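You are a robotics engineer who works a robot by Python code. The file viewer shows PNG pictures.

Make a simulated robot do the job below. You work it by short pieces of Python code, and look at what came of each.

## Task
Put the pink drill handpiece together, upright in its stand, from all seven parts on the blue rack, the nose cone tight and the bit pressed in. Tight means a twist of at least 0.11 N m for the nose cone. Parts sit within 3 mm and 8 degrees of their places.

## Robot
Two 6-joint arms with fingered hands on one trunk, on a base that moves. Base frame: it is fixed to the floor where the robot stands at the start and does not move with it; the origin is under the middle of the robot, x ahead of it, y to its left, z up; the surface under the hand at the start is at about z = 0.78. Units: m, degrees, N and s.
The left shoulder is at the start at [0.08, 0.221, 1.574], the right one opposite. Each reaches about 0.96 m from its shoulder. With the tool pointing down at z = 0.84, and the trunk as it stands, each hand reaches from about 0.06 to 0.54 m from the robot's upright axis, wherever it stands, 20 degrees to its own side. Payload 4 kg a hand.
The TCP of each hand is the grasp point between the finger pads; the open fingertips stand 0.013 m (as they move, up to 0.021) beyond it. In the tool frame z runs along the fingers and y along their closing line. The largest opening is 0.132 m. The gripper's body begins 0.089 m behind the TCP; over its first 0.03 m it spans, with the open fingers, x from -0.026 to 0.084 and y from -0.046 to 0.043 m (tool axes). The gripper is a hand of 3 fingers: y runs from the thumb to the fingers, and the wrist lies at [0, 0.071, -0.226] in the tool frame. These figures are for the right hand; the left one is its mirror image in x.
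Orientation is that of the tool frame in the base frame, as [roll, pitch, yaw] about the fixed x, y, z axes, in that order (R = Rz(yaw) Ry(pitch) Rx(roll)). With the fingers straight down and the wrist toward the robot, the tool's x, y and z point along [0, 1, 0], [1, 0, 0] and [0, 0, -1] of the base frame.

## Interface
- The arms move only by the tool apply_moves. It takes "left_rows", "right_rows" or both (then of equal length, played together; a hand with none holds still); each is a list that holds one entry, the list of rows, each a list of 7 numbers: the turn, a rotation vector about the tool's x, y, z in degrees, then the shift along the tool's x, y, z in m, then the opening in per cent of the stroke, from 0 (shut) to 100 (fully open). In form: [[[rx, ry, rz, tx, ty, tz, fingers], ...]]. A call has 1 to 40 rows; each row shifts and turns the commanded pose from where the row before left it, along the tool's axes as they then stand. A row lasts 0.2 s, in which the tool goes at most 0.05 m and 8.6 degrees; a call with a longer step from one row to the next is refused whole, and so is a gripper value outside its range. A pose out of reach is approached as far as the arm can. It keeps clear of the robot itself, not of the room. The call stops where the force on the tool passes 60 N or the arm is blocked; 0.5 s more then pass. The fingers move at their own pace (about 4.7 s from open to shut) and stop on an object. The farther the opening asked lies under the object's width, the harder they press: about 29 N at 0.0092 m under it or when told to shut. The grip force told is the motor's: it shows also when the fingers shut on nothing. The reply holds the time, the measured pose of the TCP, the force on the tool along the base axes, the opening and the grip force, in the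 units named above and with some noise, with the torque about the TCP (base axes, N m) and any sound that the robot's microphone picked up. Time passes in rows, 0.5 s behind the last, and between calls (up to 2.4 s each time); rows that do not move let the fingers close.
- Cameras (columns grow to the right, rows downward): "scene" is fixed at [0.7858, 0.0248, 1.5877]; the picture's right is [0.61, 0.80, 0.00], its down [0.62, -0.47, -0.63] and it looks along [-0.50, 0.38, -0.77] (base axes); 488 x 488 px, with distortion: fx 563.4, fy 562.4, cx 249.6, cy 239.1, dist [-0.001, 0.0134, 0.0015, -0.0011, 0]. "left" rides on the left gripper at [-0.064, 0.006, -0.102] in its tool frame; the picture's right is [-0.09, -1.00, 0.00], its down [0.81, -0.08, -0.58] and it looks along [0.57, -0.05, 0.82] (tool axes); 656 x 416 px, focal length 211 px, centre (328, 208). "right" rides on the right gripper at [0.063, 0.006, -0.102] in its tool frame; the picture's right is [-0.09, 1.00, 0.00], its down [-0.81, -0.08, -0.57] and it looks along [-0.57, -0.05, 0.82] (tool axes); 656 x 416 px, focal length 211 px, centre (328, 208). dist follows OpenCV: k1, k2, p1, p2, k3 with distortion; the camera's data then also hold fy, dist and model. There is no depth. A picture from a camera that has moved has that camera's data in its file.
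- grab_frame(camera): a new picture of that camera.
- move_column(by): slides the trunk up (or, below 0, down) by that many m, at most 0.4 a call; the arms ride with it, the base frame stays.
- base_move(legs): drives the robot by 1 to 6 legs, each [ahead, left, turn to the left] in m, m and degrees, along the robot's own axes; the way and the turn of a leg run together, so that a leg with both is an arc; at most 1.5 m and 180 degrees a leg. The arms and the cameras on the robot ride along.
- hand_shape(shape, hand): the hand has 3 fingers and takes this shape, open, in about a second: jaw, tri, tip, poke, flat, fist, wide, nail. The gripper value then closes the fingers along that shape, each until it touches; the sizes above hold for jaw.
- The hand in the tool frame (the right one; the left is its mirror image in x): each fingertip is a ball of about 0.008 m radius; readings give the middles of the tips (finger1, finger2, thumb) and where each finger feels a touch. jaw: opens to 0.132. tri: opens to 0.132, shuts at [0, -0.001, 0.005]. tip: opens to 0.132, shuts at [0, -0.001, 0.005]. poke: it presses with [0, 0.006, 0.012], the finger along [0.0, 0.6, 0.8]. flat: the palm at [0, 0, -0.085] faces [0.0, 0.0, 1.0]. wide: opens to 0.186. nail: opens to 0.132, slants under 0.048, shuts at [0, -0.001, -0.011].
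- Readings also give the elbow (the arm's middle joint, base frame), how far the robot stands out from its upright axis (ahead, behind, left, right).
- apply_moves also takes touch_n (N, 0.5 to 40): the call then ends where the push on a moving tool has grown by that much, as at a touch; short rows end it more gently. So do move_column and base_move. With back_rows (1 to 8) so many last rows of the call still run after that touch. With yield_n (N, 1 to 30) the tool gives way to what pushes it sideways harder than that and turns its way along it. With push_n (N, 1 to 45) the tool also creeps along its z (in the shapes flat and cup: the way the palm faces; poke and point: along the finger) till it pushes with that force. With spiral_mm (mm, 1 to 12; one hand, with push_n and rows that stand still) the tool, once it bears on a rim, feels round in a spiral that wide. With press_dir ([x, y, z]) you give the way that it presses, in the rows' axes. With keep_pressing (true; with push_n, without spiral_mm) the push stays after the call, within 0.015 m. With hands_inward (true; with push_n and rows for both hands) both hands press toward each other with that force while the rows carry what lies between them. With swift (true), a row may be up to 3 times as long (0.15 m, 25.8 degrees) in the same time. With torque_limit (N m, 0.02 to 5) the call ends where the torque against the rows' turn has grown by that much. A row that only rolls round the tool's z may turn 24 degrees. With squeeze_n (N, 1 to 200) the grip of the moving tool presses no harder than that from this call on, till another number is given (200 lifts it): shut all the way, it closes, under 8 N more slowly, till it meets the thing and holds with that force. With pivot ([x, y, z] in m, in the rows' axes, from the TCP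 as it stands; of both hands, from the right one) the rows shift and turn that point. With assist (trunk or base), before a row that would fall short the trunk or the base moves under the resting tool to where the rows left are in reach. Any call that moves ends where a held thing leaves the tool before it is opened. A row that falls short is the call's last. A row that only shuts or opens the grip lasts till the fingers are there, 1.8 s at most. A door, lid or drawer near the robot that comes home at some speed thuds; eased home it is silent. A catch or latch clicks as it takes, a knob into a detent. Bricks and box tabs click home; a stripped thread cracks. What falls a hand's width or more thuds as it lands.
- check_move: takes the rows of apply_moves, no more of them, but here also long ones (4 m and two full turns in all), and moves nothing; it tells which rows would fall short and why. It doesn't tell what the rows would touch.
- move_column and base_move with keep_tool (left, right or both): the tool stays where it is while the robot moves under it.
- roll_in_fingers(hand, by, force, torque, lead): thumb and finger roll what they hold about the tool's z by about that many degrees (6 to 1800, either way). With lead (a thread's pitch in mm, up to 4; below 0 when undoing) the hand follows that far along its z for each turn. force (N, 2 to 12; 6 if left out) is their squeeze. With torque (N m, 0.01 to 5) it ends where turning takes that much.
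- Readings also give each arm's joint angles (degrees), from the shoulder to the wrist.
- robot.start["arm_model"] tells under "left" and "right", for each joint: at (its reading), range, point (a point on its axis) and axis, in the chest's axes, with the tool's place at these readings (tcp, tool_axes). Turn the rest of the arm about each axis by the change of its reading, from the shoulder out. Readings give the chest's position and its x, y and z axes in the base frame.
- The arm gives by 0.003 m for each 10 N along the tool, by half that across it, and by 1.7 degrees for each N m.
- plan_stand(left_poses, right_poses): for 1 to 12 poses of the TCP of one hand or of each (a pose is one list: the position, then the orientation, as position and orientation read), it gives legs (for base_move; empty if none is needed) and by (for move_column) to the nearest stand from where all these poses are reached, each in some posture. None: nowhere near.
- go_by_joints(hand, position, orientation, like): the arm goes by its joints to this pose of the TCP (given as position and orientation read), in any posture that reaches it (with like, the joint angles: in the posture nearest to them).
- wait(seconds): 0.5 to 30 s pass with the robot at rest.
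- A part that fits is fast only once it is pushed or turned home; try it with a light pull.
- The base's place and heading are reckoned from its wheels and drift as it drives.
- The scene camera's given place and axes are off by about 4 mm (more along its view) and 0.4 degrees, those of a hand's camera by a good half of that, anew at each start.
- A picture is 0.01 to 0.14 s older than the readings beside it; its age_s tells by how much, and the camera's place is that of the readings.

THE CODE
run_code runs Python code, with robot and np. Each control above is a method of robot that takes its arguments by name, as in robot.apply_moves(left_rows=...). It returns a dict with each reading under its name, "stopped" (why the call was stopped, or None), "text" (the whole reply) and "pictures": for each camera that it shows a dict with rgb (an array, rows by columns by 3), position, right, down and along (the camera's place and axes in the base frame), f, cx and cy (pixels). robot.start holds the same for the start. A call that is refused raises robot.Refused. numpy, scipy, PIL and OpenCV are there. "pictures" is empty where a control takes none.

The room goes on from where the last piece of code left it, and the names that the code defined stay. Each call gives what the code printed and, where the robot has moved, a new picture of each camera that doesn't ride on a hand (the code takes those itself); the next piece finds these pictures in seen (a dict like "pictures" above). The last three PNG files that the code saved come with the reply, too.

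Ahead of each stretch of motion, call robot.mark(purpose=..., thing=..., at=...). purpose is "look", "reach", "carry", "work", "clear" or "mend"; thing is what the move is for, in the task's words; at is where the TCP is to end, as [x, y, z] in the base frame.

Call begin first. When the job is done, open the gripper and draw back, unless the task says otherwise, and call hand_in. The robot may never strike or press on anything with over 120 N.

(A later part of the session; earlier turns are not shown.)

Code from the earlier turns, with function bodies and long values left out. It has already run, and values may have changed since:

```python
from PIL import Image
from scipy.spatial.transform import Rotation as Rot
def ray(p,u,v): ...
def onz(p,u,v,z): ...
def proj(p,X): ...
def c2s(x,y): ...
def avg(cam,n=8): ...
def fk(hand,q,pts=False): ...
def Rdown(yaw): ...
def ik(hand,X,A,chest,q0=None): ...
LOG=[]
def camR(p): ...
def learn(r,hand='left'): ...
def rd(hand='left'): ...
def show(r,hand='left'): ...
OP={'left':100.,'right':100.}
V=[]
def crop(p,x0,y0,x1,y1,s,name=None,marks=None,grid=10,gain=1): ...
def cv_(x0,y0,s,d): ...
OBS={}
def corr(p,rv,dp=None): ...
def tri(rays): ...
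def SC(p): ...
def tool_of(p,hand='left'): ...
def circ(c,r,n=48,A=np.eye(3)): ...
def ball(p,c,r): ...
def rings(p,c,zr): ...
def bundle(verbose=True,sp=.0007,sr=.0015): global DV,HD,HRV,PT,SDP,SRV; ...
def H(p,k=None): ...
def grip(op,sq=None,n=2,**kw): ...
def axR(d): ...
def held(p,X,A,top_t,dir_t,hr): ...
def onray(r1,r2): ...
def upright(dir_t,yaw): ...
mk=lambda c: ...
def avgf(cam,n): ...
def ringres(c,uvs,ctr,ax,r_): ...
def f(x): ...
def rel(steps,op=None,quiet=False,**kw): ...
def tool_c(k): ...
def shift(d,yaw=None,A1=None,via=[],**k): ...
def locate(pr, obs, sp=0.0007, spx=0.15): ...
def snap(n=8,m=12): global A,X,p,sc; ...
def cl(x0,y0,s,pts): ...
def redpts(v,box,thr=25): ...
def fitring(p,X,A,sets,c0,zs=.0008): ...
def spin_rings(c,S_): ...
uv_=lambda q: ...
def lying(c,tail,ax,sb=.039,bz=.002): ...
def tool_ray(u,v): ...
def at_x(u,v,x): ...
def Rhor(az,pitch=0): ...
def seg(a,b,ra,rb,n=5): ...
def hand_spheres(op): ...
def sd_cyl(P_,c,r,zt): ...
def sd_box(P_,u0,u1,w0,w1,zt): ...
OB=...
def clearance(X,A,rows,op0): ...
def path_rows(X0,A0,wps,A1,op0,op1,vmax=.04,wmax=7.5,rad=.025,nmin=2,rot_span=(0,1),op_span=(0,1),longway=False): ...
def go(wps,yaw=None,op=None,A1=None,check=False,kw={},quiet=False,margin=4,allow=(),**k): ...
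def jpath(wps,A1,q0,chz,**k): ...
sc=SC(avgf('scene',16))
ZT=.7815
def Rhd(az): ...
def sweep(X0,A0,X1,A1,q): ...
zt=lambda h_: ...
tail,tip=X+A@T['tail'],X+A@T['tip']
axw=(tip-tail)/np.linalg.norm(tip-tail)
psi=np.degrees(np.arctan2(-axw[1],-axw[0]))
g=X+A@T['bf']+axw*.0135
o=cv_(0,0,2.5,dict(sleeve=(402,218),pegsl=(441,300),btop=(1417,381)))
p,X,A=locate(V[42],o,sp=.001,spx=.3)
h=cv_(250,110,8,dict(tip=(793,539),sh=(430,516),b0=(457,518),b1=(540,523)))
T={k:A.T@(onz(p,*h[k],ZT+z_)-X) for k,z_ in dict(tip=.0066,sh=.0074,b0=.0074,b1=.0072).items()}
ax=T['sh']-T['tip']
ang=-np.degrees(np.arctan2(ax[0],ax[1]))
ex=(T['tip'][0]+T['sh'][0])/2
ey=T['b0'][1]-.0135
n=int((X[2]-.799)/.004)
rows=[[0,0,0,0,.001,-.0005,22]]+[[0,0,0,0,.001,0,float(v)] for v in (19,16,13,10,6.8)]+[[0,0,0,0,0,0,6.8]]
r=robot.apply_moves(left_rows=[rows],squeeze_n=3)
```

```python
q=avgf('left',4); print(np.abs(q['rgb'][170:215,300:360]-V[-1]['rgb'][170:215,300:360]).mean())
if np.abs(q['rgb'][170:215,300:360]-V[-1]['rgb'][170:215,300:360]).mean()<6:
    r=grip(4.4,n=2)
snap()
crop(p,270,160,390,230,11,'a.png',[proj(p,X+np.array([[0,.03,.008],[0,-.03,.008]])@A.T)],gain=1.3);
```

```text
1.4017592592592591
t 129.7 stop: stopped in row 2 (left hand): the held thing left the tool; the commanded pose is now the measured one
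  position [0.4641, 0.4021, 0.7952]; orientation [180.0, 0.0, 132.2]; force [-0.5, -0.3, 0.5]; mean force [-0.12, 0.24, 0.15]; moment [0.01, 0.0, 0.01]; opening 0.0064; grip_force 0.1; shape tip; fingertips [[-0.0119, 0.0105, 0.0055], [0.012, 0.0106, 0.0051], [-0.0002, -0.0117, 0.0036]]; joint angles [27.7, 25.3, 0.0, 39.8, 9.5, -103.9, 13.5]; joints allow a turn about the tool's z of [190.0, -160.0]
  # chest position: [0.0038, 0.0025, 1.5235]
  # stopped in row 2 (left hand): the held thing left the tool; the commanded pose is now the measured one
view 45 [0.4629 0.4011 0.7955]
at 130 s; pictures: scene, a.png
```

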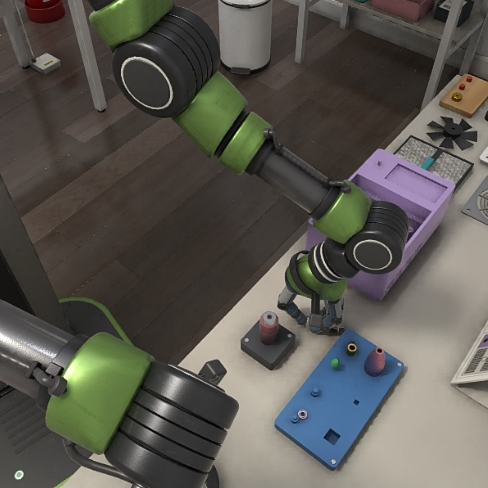

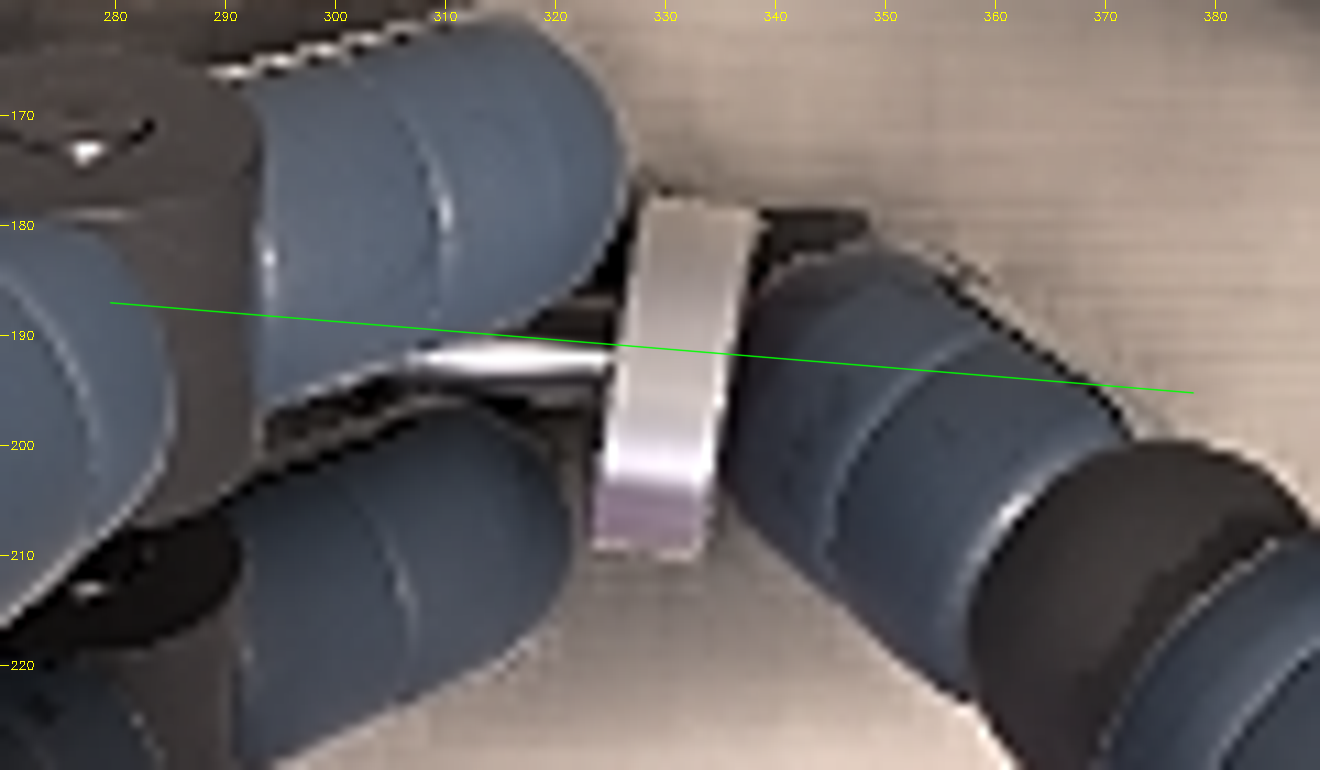

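```python
tip=X+A@np.array([0,-.0034,.008]); axw=-A[:,1]; G=tip-axw*.030; psi=np.degrees(np.arctan2(-axw[1],-axw[0]))
robot.mark(purpose='mend',thing='spindle',at=[G[0],G[1],.795])
r=rel([[0,0,.001],[0,0,.003]],op=11,quiet=True); print(r['stopped'])
X,A=rd()
r=go([X+[0,0,.024],(G[0],G[1],.824),(G[0],G[1],.817)],yaw=psi+180,op=14,vmax=.008,rad=.008,rot_span=(.4,.95),op_span=(0,.3),wmax=8.4,margin=0)
snap()
crop(p,250,100,410,240,8,'a.png',gain=1.3)
crop(p,375,70,575,260,6,'b.png',[proj(p,PT[k]) for k in ['sleeve','pegsl','pegb','bs','bit']],gain=1.3)
crop(sc,290,300,360,350,14,'c.png',gain=1.2);
```

```text
None
22 rows; clearance {'table': 4.3, 'stand': 16.7, 'rack': 18.7, 'body': 16.4, 'bit': 39.4, 'sleeve': 34.5}
t 135.3 stop: None
  position [0.4838, 0.4216, 0.8193]; orientation [-179.8, -0.2, -138.0]; force [-0.6, 0.5, 0.2]; moment [0.0, -0.01, -0.02]; opening 0.0187; grip_force 0.1; shape tip; fingertips [[-0.0125, 0.0158, 0.0046], [0.0122, 0.0163, 0.0052], [0.0004, -0.0183, 0.0042]]; joint angles [35.5, 11.3, 0.0, 65.1, 41.7, -75.5, 85.9]; joints allow a turn about the tool's z of [280.0, -70.0]
  # chest position: [0.0035, 0.0025, 1.5235]
view 46 [0.483  0.4204 0.8197]
at 135 s; pictures: scene, a.png, b.png, c.png
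```

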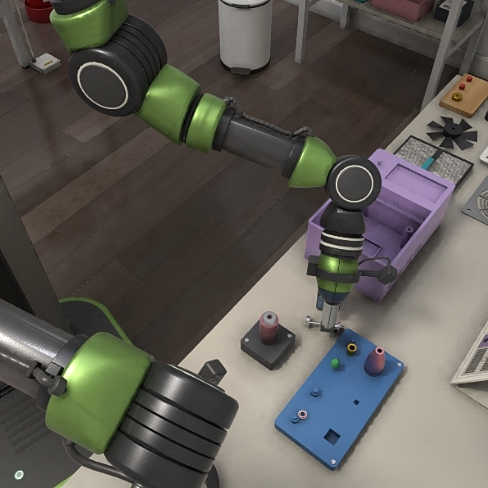

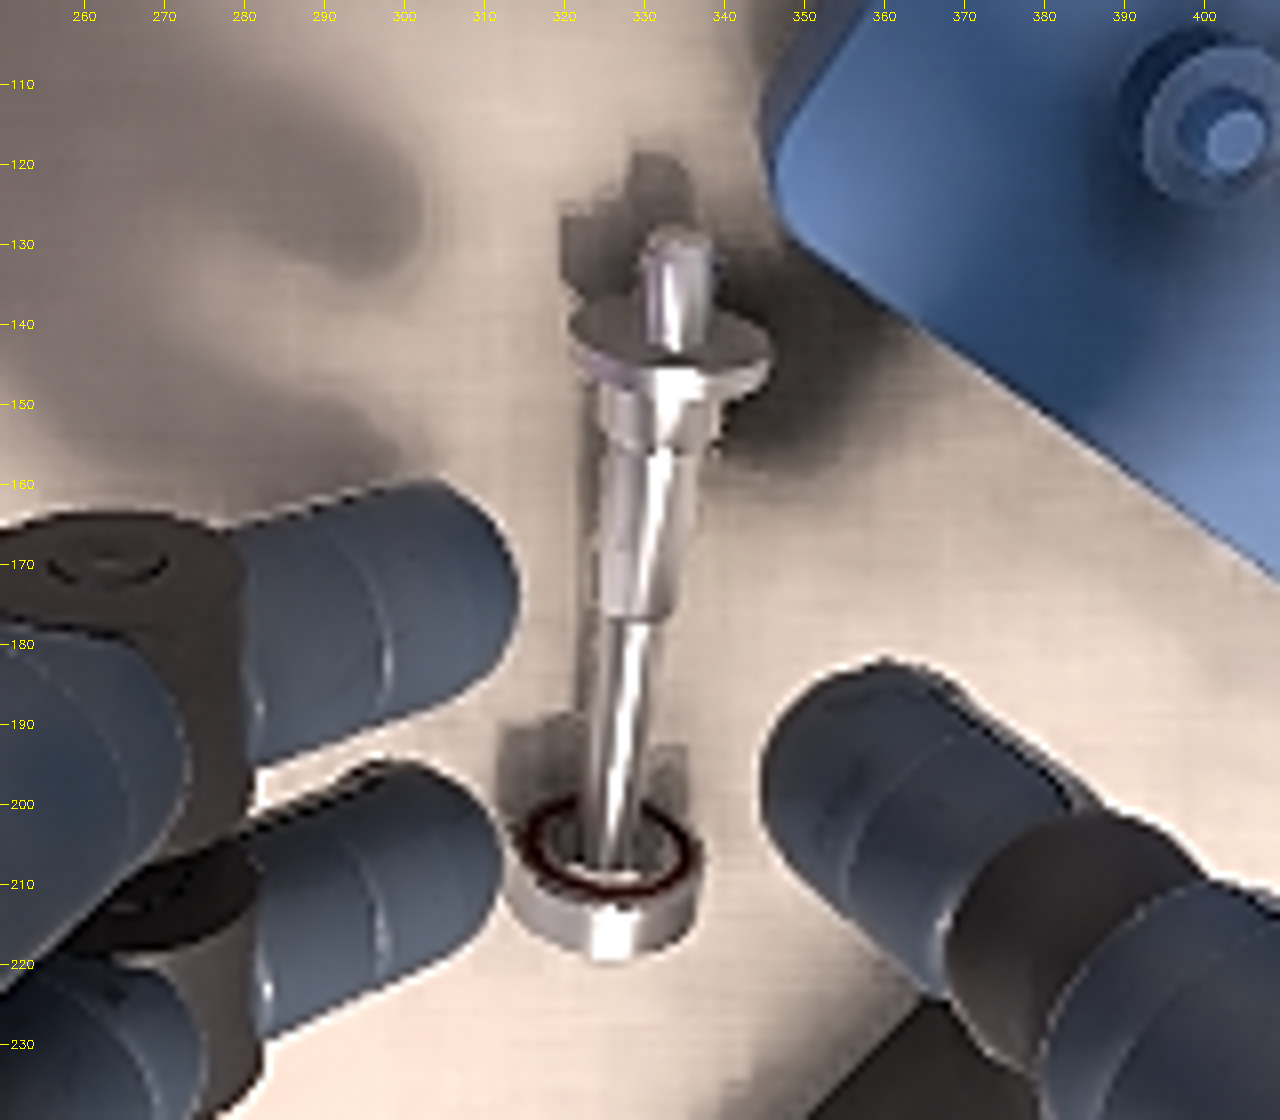

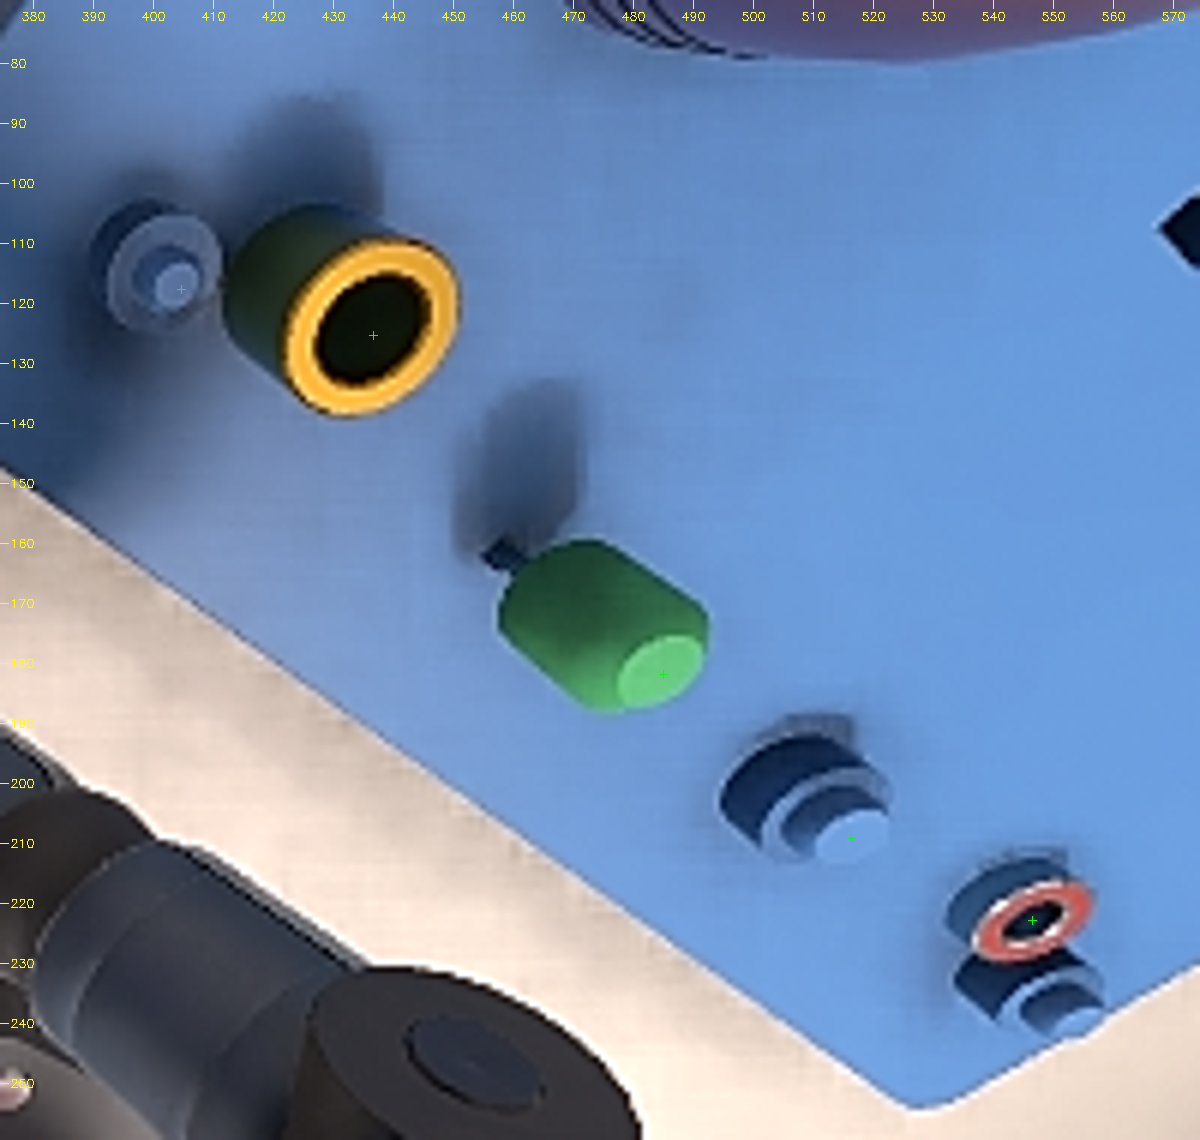

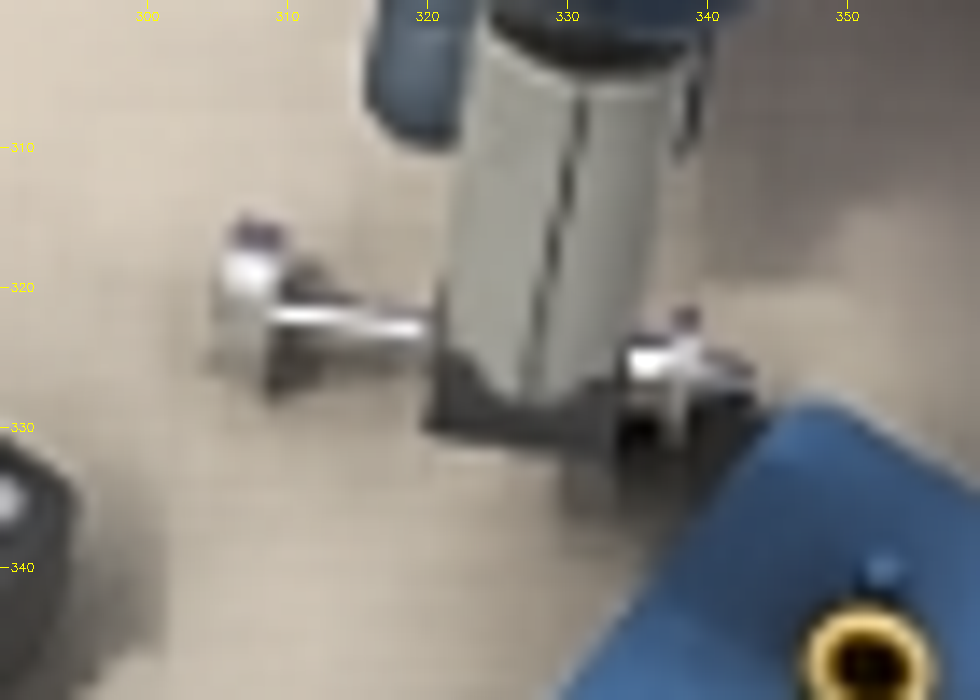

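```python
import inspect
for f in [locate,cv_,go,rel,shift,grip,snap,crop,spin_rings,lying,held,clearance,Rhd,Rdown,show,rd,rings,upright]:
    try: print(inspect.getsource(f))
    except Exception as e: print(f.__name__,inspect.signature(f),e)
print(PT); print(OB.keys()); print(len(V))
```

```text
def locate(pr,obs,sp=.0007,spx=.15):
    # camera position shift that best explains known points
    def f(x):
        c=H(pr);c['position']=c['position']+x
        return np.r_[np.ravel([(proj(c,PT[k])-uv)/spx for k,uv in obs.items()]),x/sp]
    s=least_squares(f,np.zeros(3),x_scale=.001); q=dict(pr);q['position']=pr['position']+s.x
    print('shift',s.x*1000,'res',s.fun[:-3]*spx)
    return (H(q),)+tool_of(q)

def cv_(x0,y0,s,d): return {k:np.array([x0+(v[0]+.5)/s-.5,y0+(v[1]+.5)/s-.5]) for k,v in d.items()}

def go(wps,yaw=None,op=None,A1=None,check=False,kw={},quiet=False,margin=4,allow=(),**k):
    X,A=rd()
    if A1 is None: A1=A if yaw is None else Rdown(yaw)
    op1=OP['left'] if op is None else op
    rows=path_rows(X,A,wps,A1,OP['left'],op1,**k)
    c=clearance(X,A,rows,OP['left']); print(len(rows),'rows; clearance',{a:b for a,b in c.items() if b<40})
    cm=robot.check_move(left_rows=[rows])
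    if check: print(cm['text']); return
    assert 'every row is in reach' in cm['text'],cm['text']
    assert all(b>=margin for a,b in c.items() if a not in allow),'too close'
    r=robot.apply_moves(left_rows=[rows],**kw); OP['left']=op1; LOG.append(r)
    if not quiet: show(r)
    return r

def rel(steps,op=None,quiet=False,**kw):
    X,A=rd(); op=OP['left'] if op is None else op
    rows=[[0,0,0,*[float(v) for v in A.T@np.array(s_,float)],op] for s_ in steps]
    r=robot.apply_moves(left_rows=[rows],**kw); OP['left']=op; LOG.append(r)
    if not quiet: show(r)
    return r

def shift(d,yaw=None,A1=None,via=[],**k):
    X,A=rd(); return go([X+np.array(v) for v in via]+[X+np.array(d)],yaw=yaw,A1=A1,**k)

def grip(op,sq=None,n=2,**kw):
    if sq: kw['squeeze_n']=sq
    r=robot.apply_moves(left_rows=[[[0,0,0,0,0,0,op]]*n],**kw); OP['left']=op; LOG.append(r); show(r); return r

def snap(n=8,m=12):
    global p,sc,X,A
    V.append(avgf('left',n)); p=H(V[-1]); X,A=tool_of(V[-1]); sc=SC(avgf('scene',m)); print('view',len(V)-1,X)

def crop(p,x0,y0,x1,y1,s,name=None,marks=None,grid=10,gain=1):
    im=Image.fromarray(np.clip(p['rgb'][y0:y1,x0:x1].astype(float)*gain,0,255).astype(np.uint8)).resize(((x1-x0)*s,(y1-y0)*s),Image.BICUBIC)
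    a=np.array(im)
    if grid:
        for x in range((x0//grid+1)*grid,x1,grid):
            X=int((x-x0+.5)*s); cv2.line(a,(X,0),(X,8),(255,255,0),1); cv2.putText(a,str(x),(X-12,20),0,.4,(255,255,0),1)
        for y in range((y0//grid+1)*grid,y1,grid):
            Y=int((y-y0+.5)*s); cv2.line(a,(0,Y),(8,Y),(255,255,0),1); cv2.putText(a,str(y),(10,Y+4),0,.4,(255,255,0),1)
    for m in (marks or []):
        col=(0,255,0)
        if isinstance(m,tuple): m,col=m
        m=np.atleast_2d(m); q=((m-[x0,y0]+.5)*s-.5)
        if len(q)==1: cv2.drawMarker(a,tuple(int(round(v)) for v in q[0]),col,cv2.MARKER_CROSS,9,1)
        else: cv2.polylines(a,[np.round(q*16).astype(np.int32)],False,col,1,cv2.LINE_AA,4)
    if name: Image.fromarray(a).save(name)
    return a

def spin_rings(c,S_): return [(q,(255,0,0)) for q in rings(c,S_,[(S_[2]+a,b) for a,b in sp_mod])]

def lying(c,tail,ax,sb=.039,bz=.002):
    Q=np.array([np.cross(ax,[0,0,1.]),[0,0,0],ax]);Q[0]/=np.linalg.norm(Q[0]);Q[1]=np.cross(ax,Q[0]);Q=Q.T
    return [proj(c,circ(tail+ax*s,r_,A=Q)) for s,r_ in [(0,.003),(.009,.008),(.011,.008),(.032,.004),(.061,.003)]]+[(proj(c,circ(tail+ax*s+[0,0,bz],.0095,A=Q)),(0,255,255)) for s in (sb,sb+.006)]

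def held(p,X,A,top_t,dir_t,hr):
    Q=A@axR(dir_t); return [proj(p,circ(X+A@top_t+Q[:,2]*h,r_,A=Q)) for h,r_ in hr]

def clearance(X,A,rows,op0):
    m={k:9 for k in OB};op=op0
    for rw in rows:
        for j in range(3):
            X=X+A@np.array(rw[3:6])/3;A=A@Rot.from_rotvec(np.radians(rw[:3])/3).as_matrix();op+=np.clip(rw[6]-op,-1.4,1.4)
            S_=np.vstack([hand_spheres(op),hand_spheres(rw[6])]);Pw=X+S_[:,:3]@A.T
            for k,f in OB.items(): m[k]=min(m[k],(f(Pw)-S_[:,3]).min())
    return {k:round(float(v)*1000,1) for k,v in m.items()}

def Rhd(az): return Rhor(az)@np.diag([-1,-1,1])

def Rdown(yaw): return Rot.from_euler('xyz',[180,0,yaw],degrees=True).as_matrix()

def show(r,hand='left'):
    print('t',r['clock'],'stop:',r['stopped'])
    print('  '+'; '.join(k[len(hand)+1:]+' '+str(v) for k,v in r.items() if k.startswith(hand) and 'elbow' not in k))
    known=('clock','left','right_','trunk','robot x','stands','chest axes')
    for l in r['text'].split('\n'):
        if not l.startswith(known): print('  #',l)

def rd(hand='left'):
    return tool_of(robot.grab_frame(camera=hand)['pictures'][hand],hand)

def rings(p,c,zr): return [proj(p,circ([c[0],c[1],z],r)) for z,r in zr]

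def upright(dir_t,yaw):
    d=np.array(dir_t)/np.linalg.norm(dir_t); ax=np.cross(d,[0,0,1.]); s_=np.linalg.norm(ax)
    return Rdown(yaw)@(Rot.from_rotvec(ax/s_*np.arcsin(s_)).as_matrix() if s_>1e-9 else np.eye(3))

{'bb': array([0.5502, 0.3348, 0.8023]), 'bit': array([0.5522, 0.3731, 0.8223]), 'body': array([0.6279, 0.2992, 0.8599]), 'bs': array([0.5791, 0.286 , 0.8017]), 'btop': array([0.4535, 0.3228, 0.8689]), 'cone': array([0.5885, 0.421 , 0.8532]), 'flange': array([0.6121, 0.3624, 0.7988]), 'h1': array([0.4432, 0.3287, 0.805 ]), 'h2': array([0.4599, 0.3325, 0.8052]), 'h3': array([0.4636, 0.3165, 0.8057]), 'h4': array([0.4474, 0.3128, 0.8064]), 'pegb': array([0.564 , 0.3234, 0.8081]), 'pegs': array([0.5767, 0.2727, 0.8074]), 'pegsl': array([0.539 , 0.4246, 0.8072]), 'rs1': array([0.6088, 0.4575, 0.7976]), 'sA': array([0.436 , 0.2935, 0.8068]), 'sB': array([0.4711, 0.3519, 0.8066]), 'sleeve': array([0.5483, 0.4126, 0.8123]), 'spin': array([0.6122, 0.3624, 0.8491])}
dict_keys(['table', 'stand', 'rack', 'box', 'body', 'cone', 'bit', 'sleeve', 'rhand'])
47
at 135 s; pictures: none, as the robot has not moved
```

```python
p,X,A=locate(V[46],cv_(375,70,6,dict(sleeve=(373,328),pegsl=(177,286),pegb=(852,837),bs=(1033,920),bit=(660,671))))
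print(X,Rot.from_matrix(A).as_euler('xyz',degrees=True))
o=cv_(250,100,8,dict(tail=(680,242),fl=(670,340),sh=(637,603),bf=(609,847)))
for k,z in dict(tail=ZT+.008,fl=ZT+.008,sh=ZT+.0077,bf=ZT+.0095).items():
    q=onz(p,o[k],z); print(k,q,A.T@(q-X))
Image.fromarray(p['rgb']).save('a.png')
crop(p,250,100,400,250,7,'b.png')
crop(sc,240,200,400,400,5,'c.png');
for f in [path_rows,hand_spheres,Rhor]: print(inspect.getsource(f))
```

```text
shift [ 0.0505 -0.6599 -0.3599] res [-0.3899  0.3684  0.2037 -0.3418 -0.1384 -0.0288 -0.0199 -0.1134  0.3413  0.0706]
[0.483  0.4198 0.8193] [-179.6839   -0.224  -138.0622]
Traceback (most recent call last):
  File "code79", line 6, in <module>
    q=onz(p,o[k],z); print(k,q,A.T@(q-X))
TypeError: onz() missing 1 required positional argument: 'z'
at 135 s; pictures: none, as the robot has not moved
```

```python
for k,z in dict(tail=ZT+.008,fl=ZT+.008,sh=ZT+.0077,bf=ZT+.0095).items():
    q=onz(p,*o[k],z); print(k,q,A.T@(q-X))
Image.fromarray(p['rgb'].astype(np.uint8)).save('a.png')
crop(p,250,100,400,250,7,'b.png')
crop(sc,240,200,400,400,5,'c.png');
```

```text
tail [0.5058 0.4398 0.7895] [-0.0304 -0.0002  0.0297]
fl [0.5003 0.4347 0.7895] [-0.0229 -0.0003  0.0297]
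sh [0.4829 0.4195 0.7892] [ 0.0002 -0.      0.0301]
bf [0.4645 0.4031 0.791 ] [0.0248 0.0002 0.0284]
at 135 s; pictures: a.png, b.png, c.png
```

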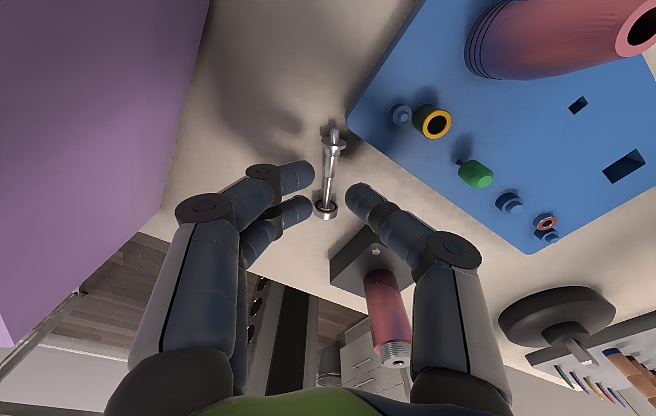

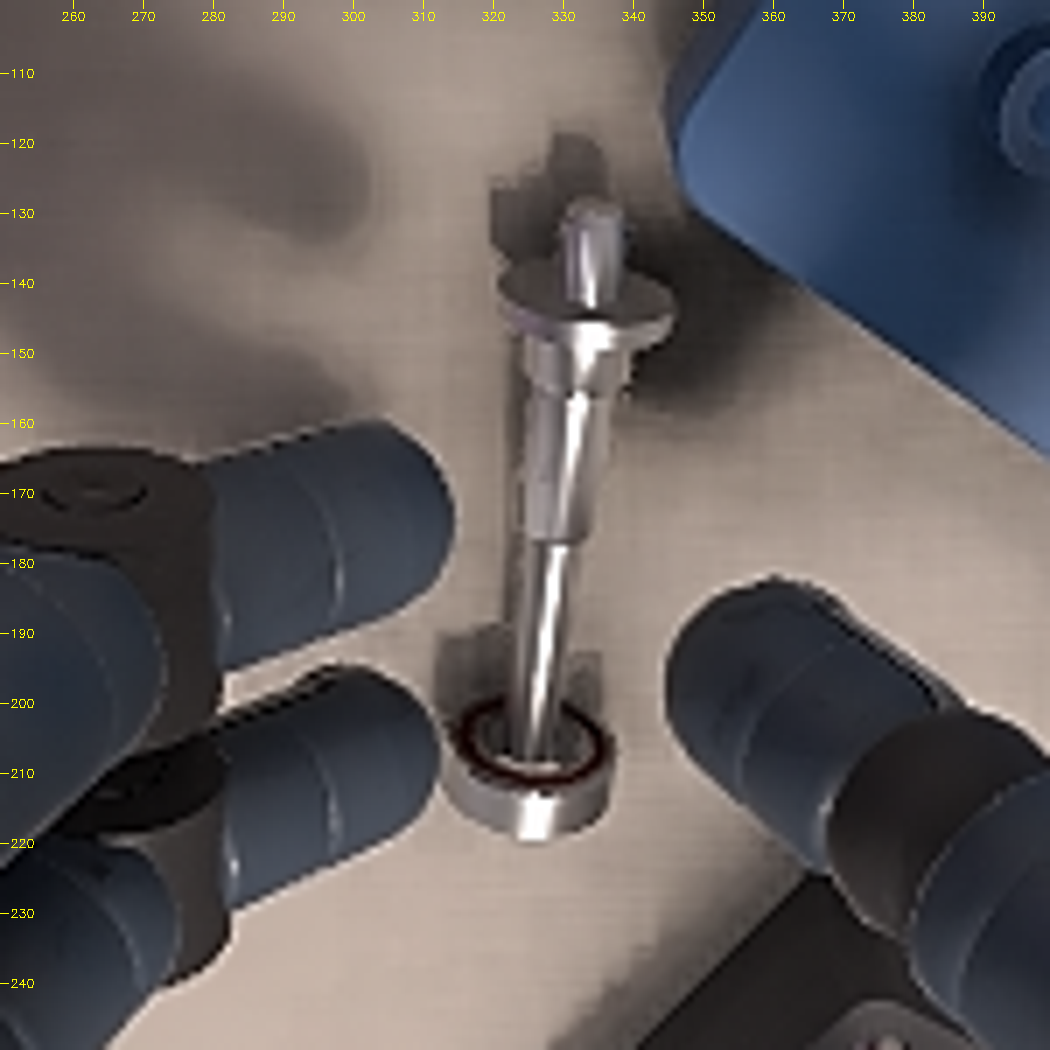

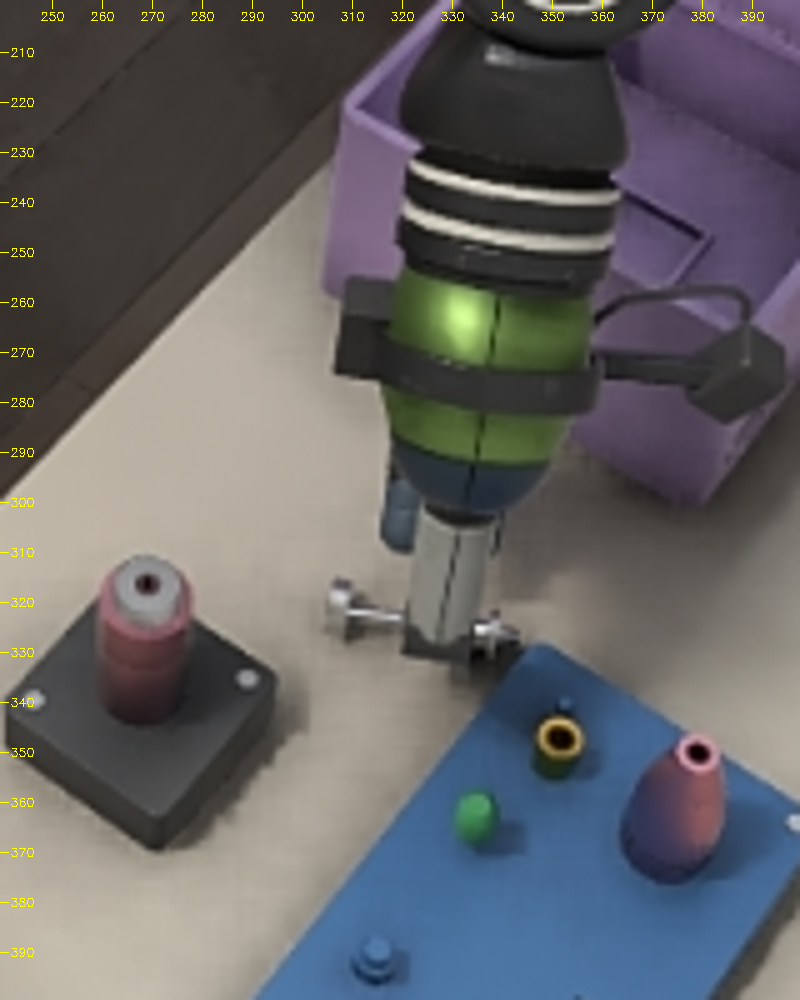

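```python
robot.mark(purpose='mend',thing='spindle',at=[0.4834,0.4202,0.795])
d=A@np.array([-.0005,0,0]); d[2]=0
r=rel([d/2+[0,0,-.005],d/2+[0,0,-.005],[0,0,-.005],[0,0,-.003],[0,0,-.002]]+[[0,0,-.001]]*7,touch_n=2)
snap()
crop(p,250,100,400,280,6,'b.png');
```

```text
t 138.1 stop: stopped in row 11 (left hand): the force on the tool changed by as much as was asked; the commanded pose now lies on the row's line, as far along as the tool got
  position [0.4849, 0.4209, 0.7949]; orientation [-179.8, -0.1, -138.1]; force [-0.4, -0.4, 1.2]; moment [-0.01, -0.02, -0.01]; opening 0.0186; grip_force 0.1; shape tip; fingertips [[-0.0125, 0.0158, 0.0046], [0.0122, 0.0163, 0.0052], [0.0004, -0.0183, 0.0042]]; touch [[-0.0122, 0.0164, 0.0141], None, None]; joint angles [35.6, 13.2, 0.0, 58.1, 42.6, -71.8, 82.2]; joints allow a turn about the tool's z of [90.0, -70.0]
  # chest position: [0.0035, 0.0025, 1.5235]
  # stopped in row 11 (left hand): the force on the tool changed by as much as was asked; the commanded pose now lies on the row's line, as far along as the tool got
view 47 [0.4831 0.4204 0.795 ]
at 138 s; pictures: scene, b.png
```

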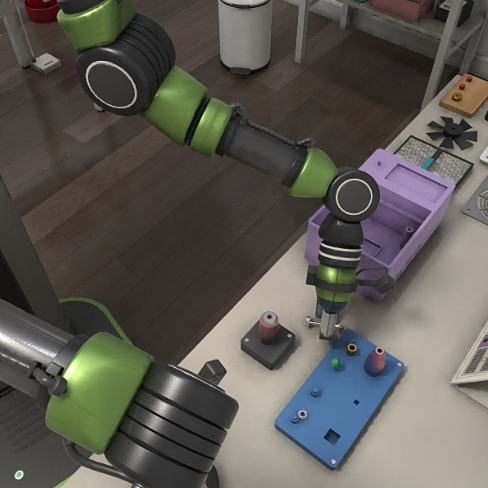

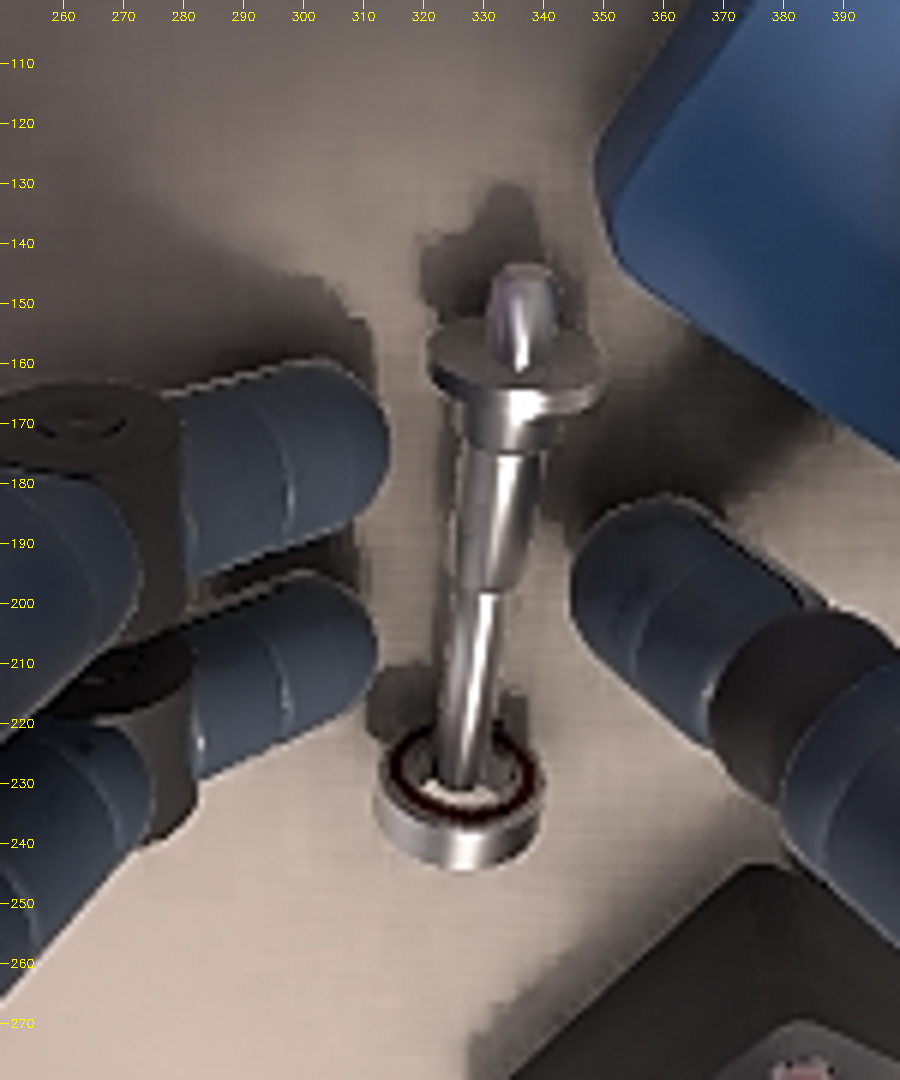

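```python
o=cv_(250,100,6,dict(tail=(523,277),fl=(514,355),sh=(491,574),bf=(461,775)))
for k,z in dict(tail=.008,fl=.008,sh=.0077,bf=.0095).items():
    q=onz(p,*o[k],X[2]-.0138+z); print(k,q,A.T@(q-X))
r=grip(0,6,2)
snap()
crop(p,250,100,400,280,6,'b.png');
```

```text
tail [0.5051 0.4391 0.7892] [-0.0289 -0.0009  0.0057]
fl [0.4999 0.4343 0.7892] [-0.0218 -0.0009  0.0057]
sh [0.4828 0.4183 0.7889] [ 0.0016 -0.0014  0.0061]
bf [0.4635 0.4018 0.7907] [ 0.027  -0.0007  0.0044]
t 139.4 stop: None
  position [0.4849, 0.4209, 0.7946]; orientation [-179.8, -0.1, -138.1]; force [-0.5, -0.4, 0.1]; mean force [0.21, 0.03, 0.86]; moment [0.03, -0.02, 0.01]; opening 0.0062; grip_force 5.4; shape tip; fingertips [[-0.012, 0.0101, 0.0051], [0.0121, 0.0092, 0.0043], [-0.0002, -0.0104, 0.0032]]; touch [[-0.013, 0.0034, 0.0056], [0.0121, 0.0025, 0.0072], [-0.0001, -0.0036, 0.0065]]; joint angles [35.7, 13.3, 0.0, 58.0, 42.7, -71.8, 82.1]; joints allow a turn about the tool's z of [90.0, -70.0]
  # chest position: [0.0035, 0.0025, 1.5235]
view 48 [0.483  0.4203 0.7947]
at 139 s; pictures: scene, b.png
```

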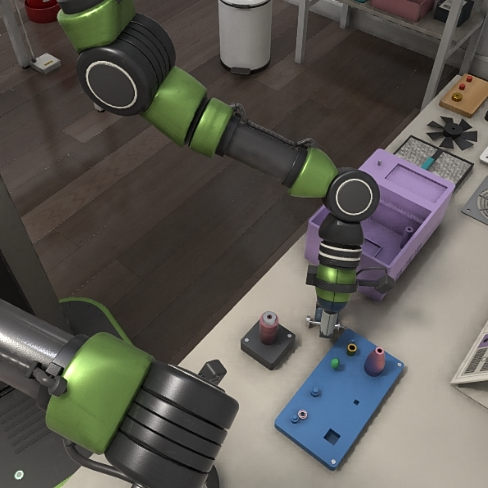

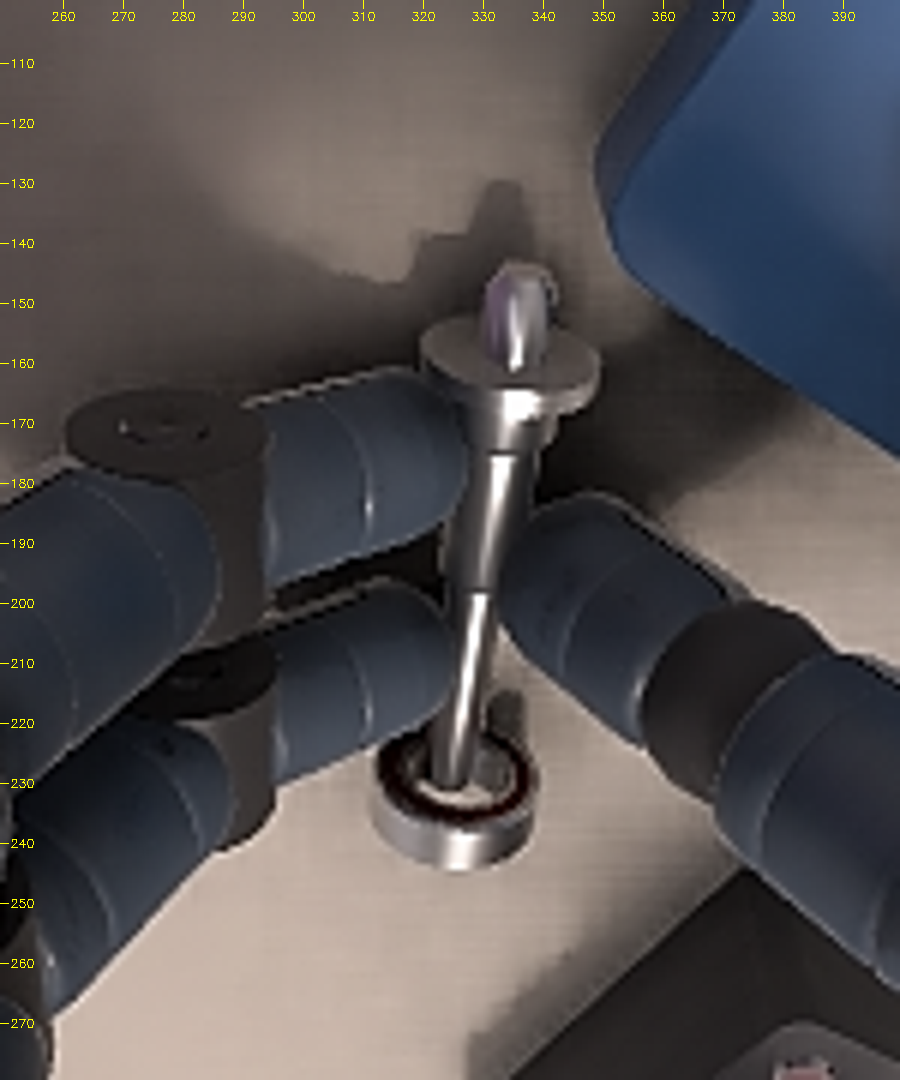

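```python
X,A=rd()
rows=[[0,0,0,0,-.0003,-.0022,0],[0,0,0,.0025,0,0,0],[0,0,0,.0025,0,0,0]]
th=0
for dth,dz in [(1.5,.0015),(3,.003),(4,.005),(4,.007),(4,.008),(3,.007),(1.5,.004)]:
    t=np.radians(th); rows.append([0,dth,0,float(dz*np.sin(t)),0,float(-dz*np.cos(t)),0]); th+=dth
print(clearance(X,A,rows,5)); cm=robot.check_move(left_rows=[rows]); print(cm['text'])
assert 'every row is in reach' in cm['text']
robot.mark(purpose='mend',thing='spindle',at=[0.480,0.417,0.832])
r=robot.apply_moves(left_rows=[rows]); LOG.append(r); show(r)
snap()
crop(p,250,100,400,280,6,'b.png');crop(sc,240,200,400,400,5,'c.png');
```

```text
{'table': 1.1, 'stand': 30.8, 'rack': 13.7, 'box': 38.2, 'body': 45.9, 'cone': 54.6, 'bit': 31.1, 'sleeve': 29.6, 'rhand': 197.5}
every row is in reach
left fingertips at the last pose, as now bent (base frame): [[0.481, 0.432, 0.824], [0.465, 0.416, 0.832], [0.487, 0.409, 0.83]]
t 141.3 stop: stopped in row 8 (left hand): the held thing left the tool; the commanded pose is now the measured one
  position [0.4801, 0.4179, 0.8149]; orientation [-179.9, -13.5, -138.0]; force [-0.3, -0.1, 0.6]; moment [-0.04, -0.01, 0.01]; opening 0.0; grip_force 5.0; shape tip; fingertips [[-0.0121, 0.0048, 0.0054], [0.0121, 0.0048, 0.0047], [0.0, -0.0076, 0.0037]]; joint angles [36.1, 21.2, 0.0, 49.0, 41.8, -81.4, 90.0]; joints allow a turn about the tool's z of [30.0, -70.0]
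  # chest position: [0.0048, 0.0024, 1.5239]
  # stopped in row 8 (left hand): the held thing left the tool; the commanded pose is now the measured one
view 49 [0.4797 0.4175 0.8162]
at 141 s; pictures: scene, b.png, c.png
```

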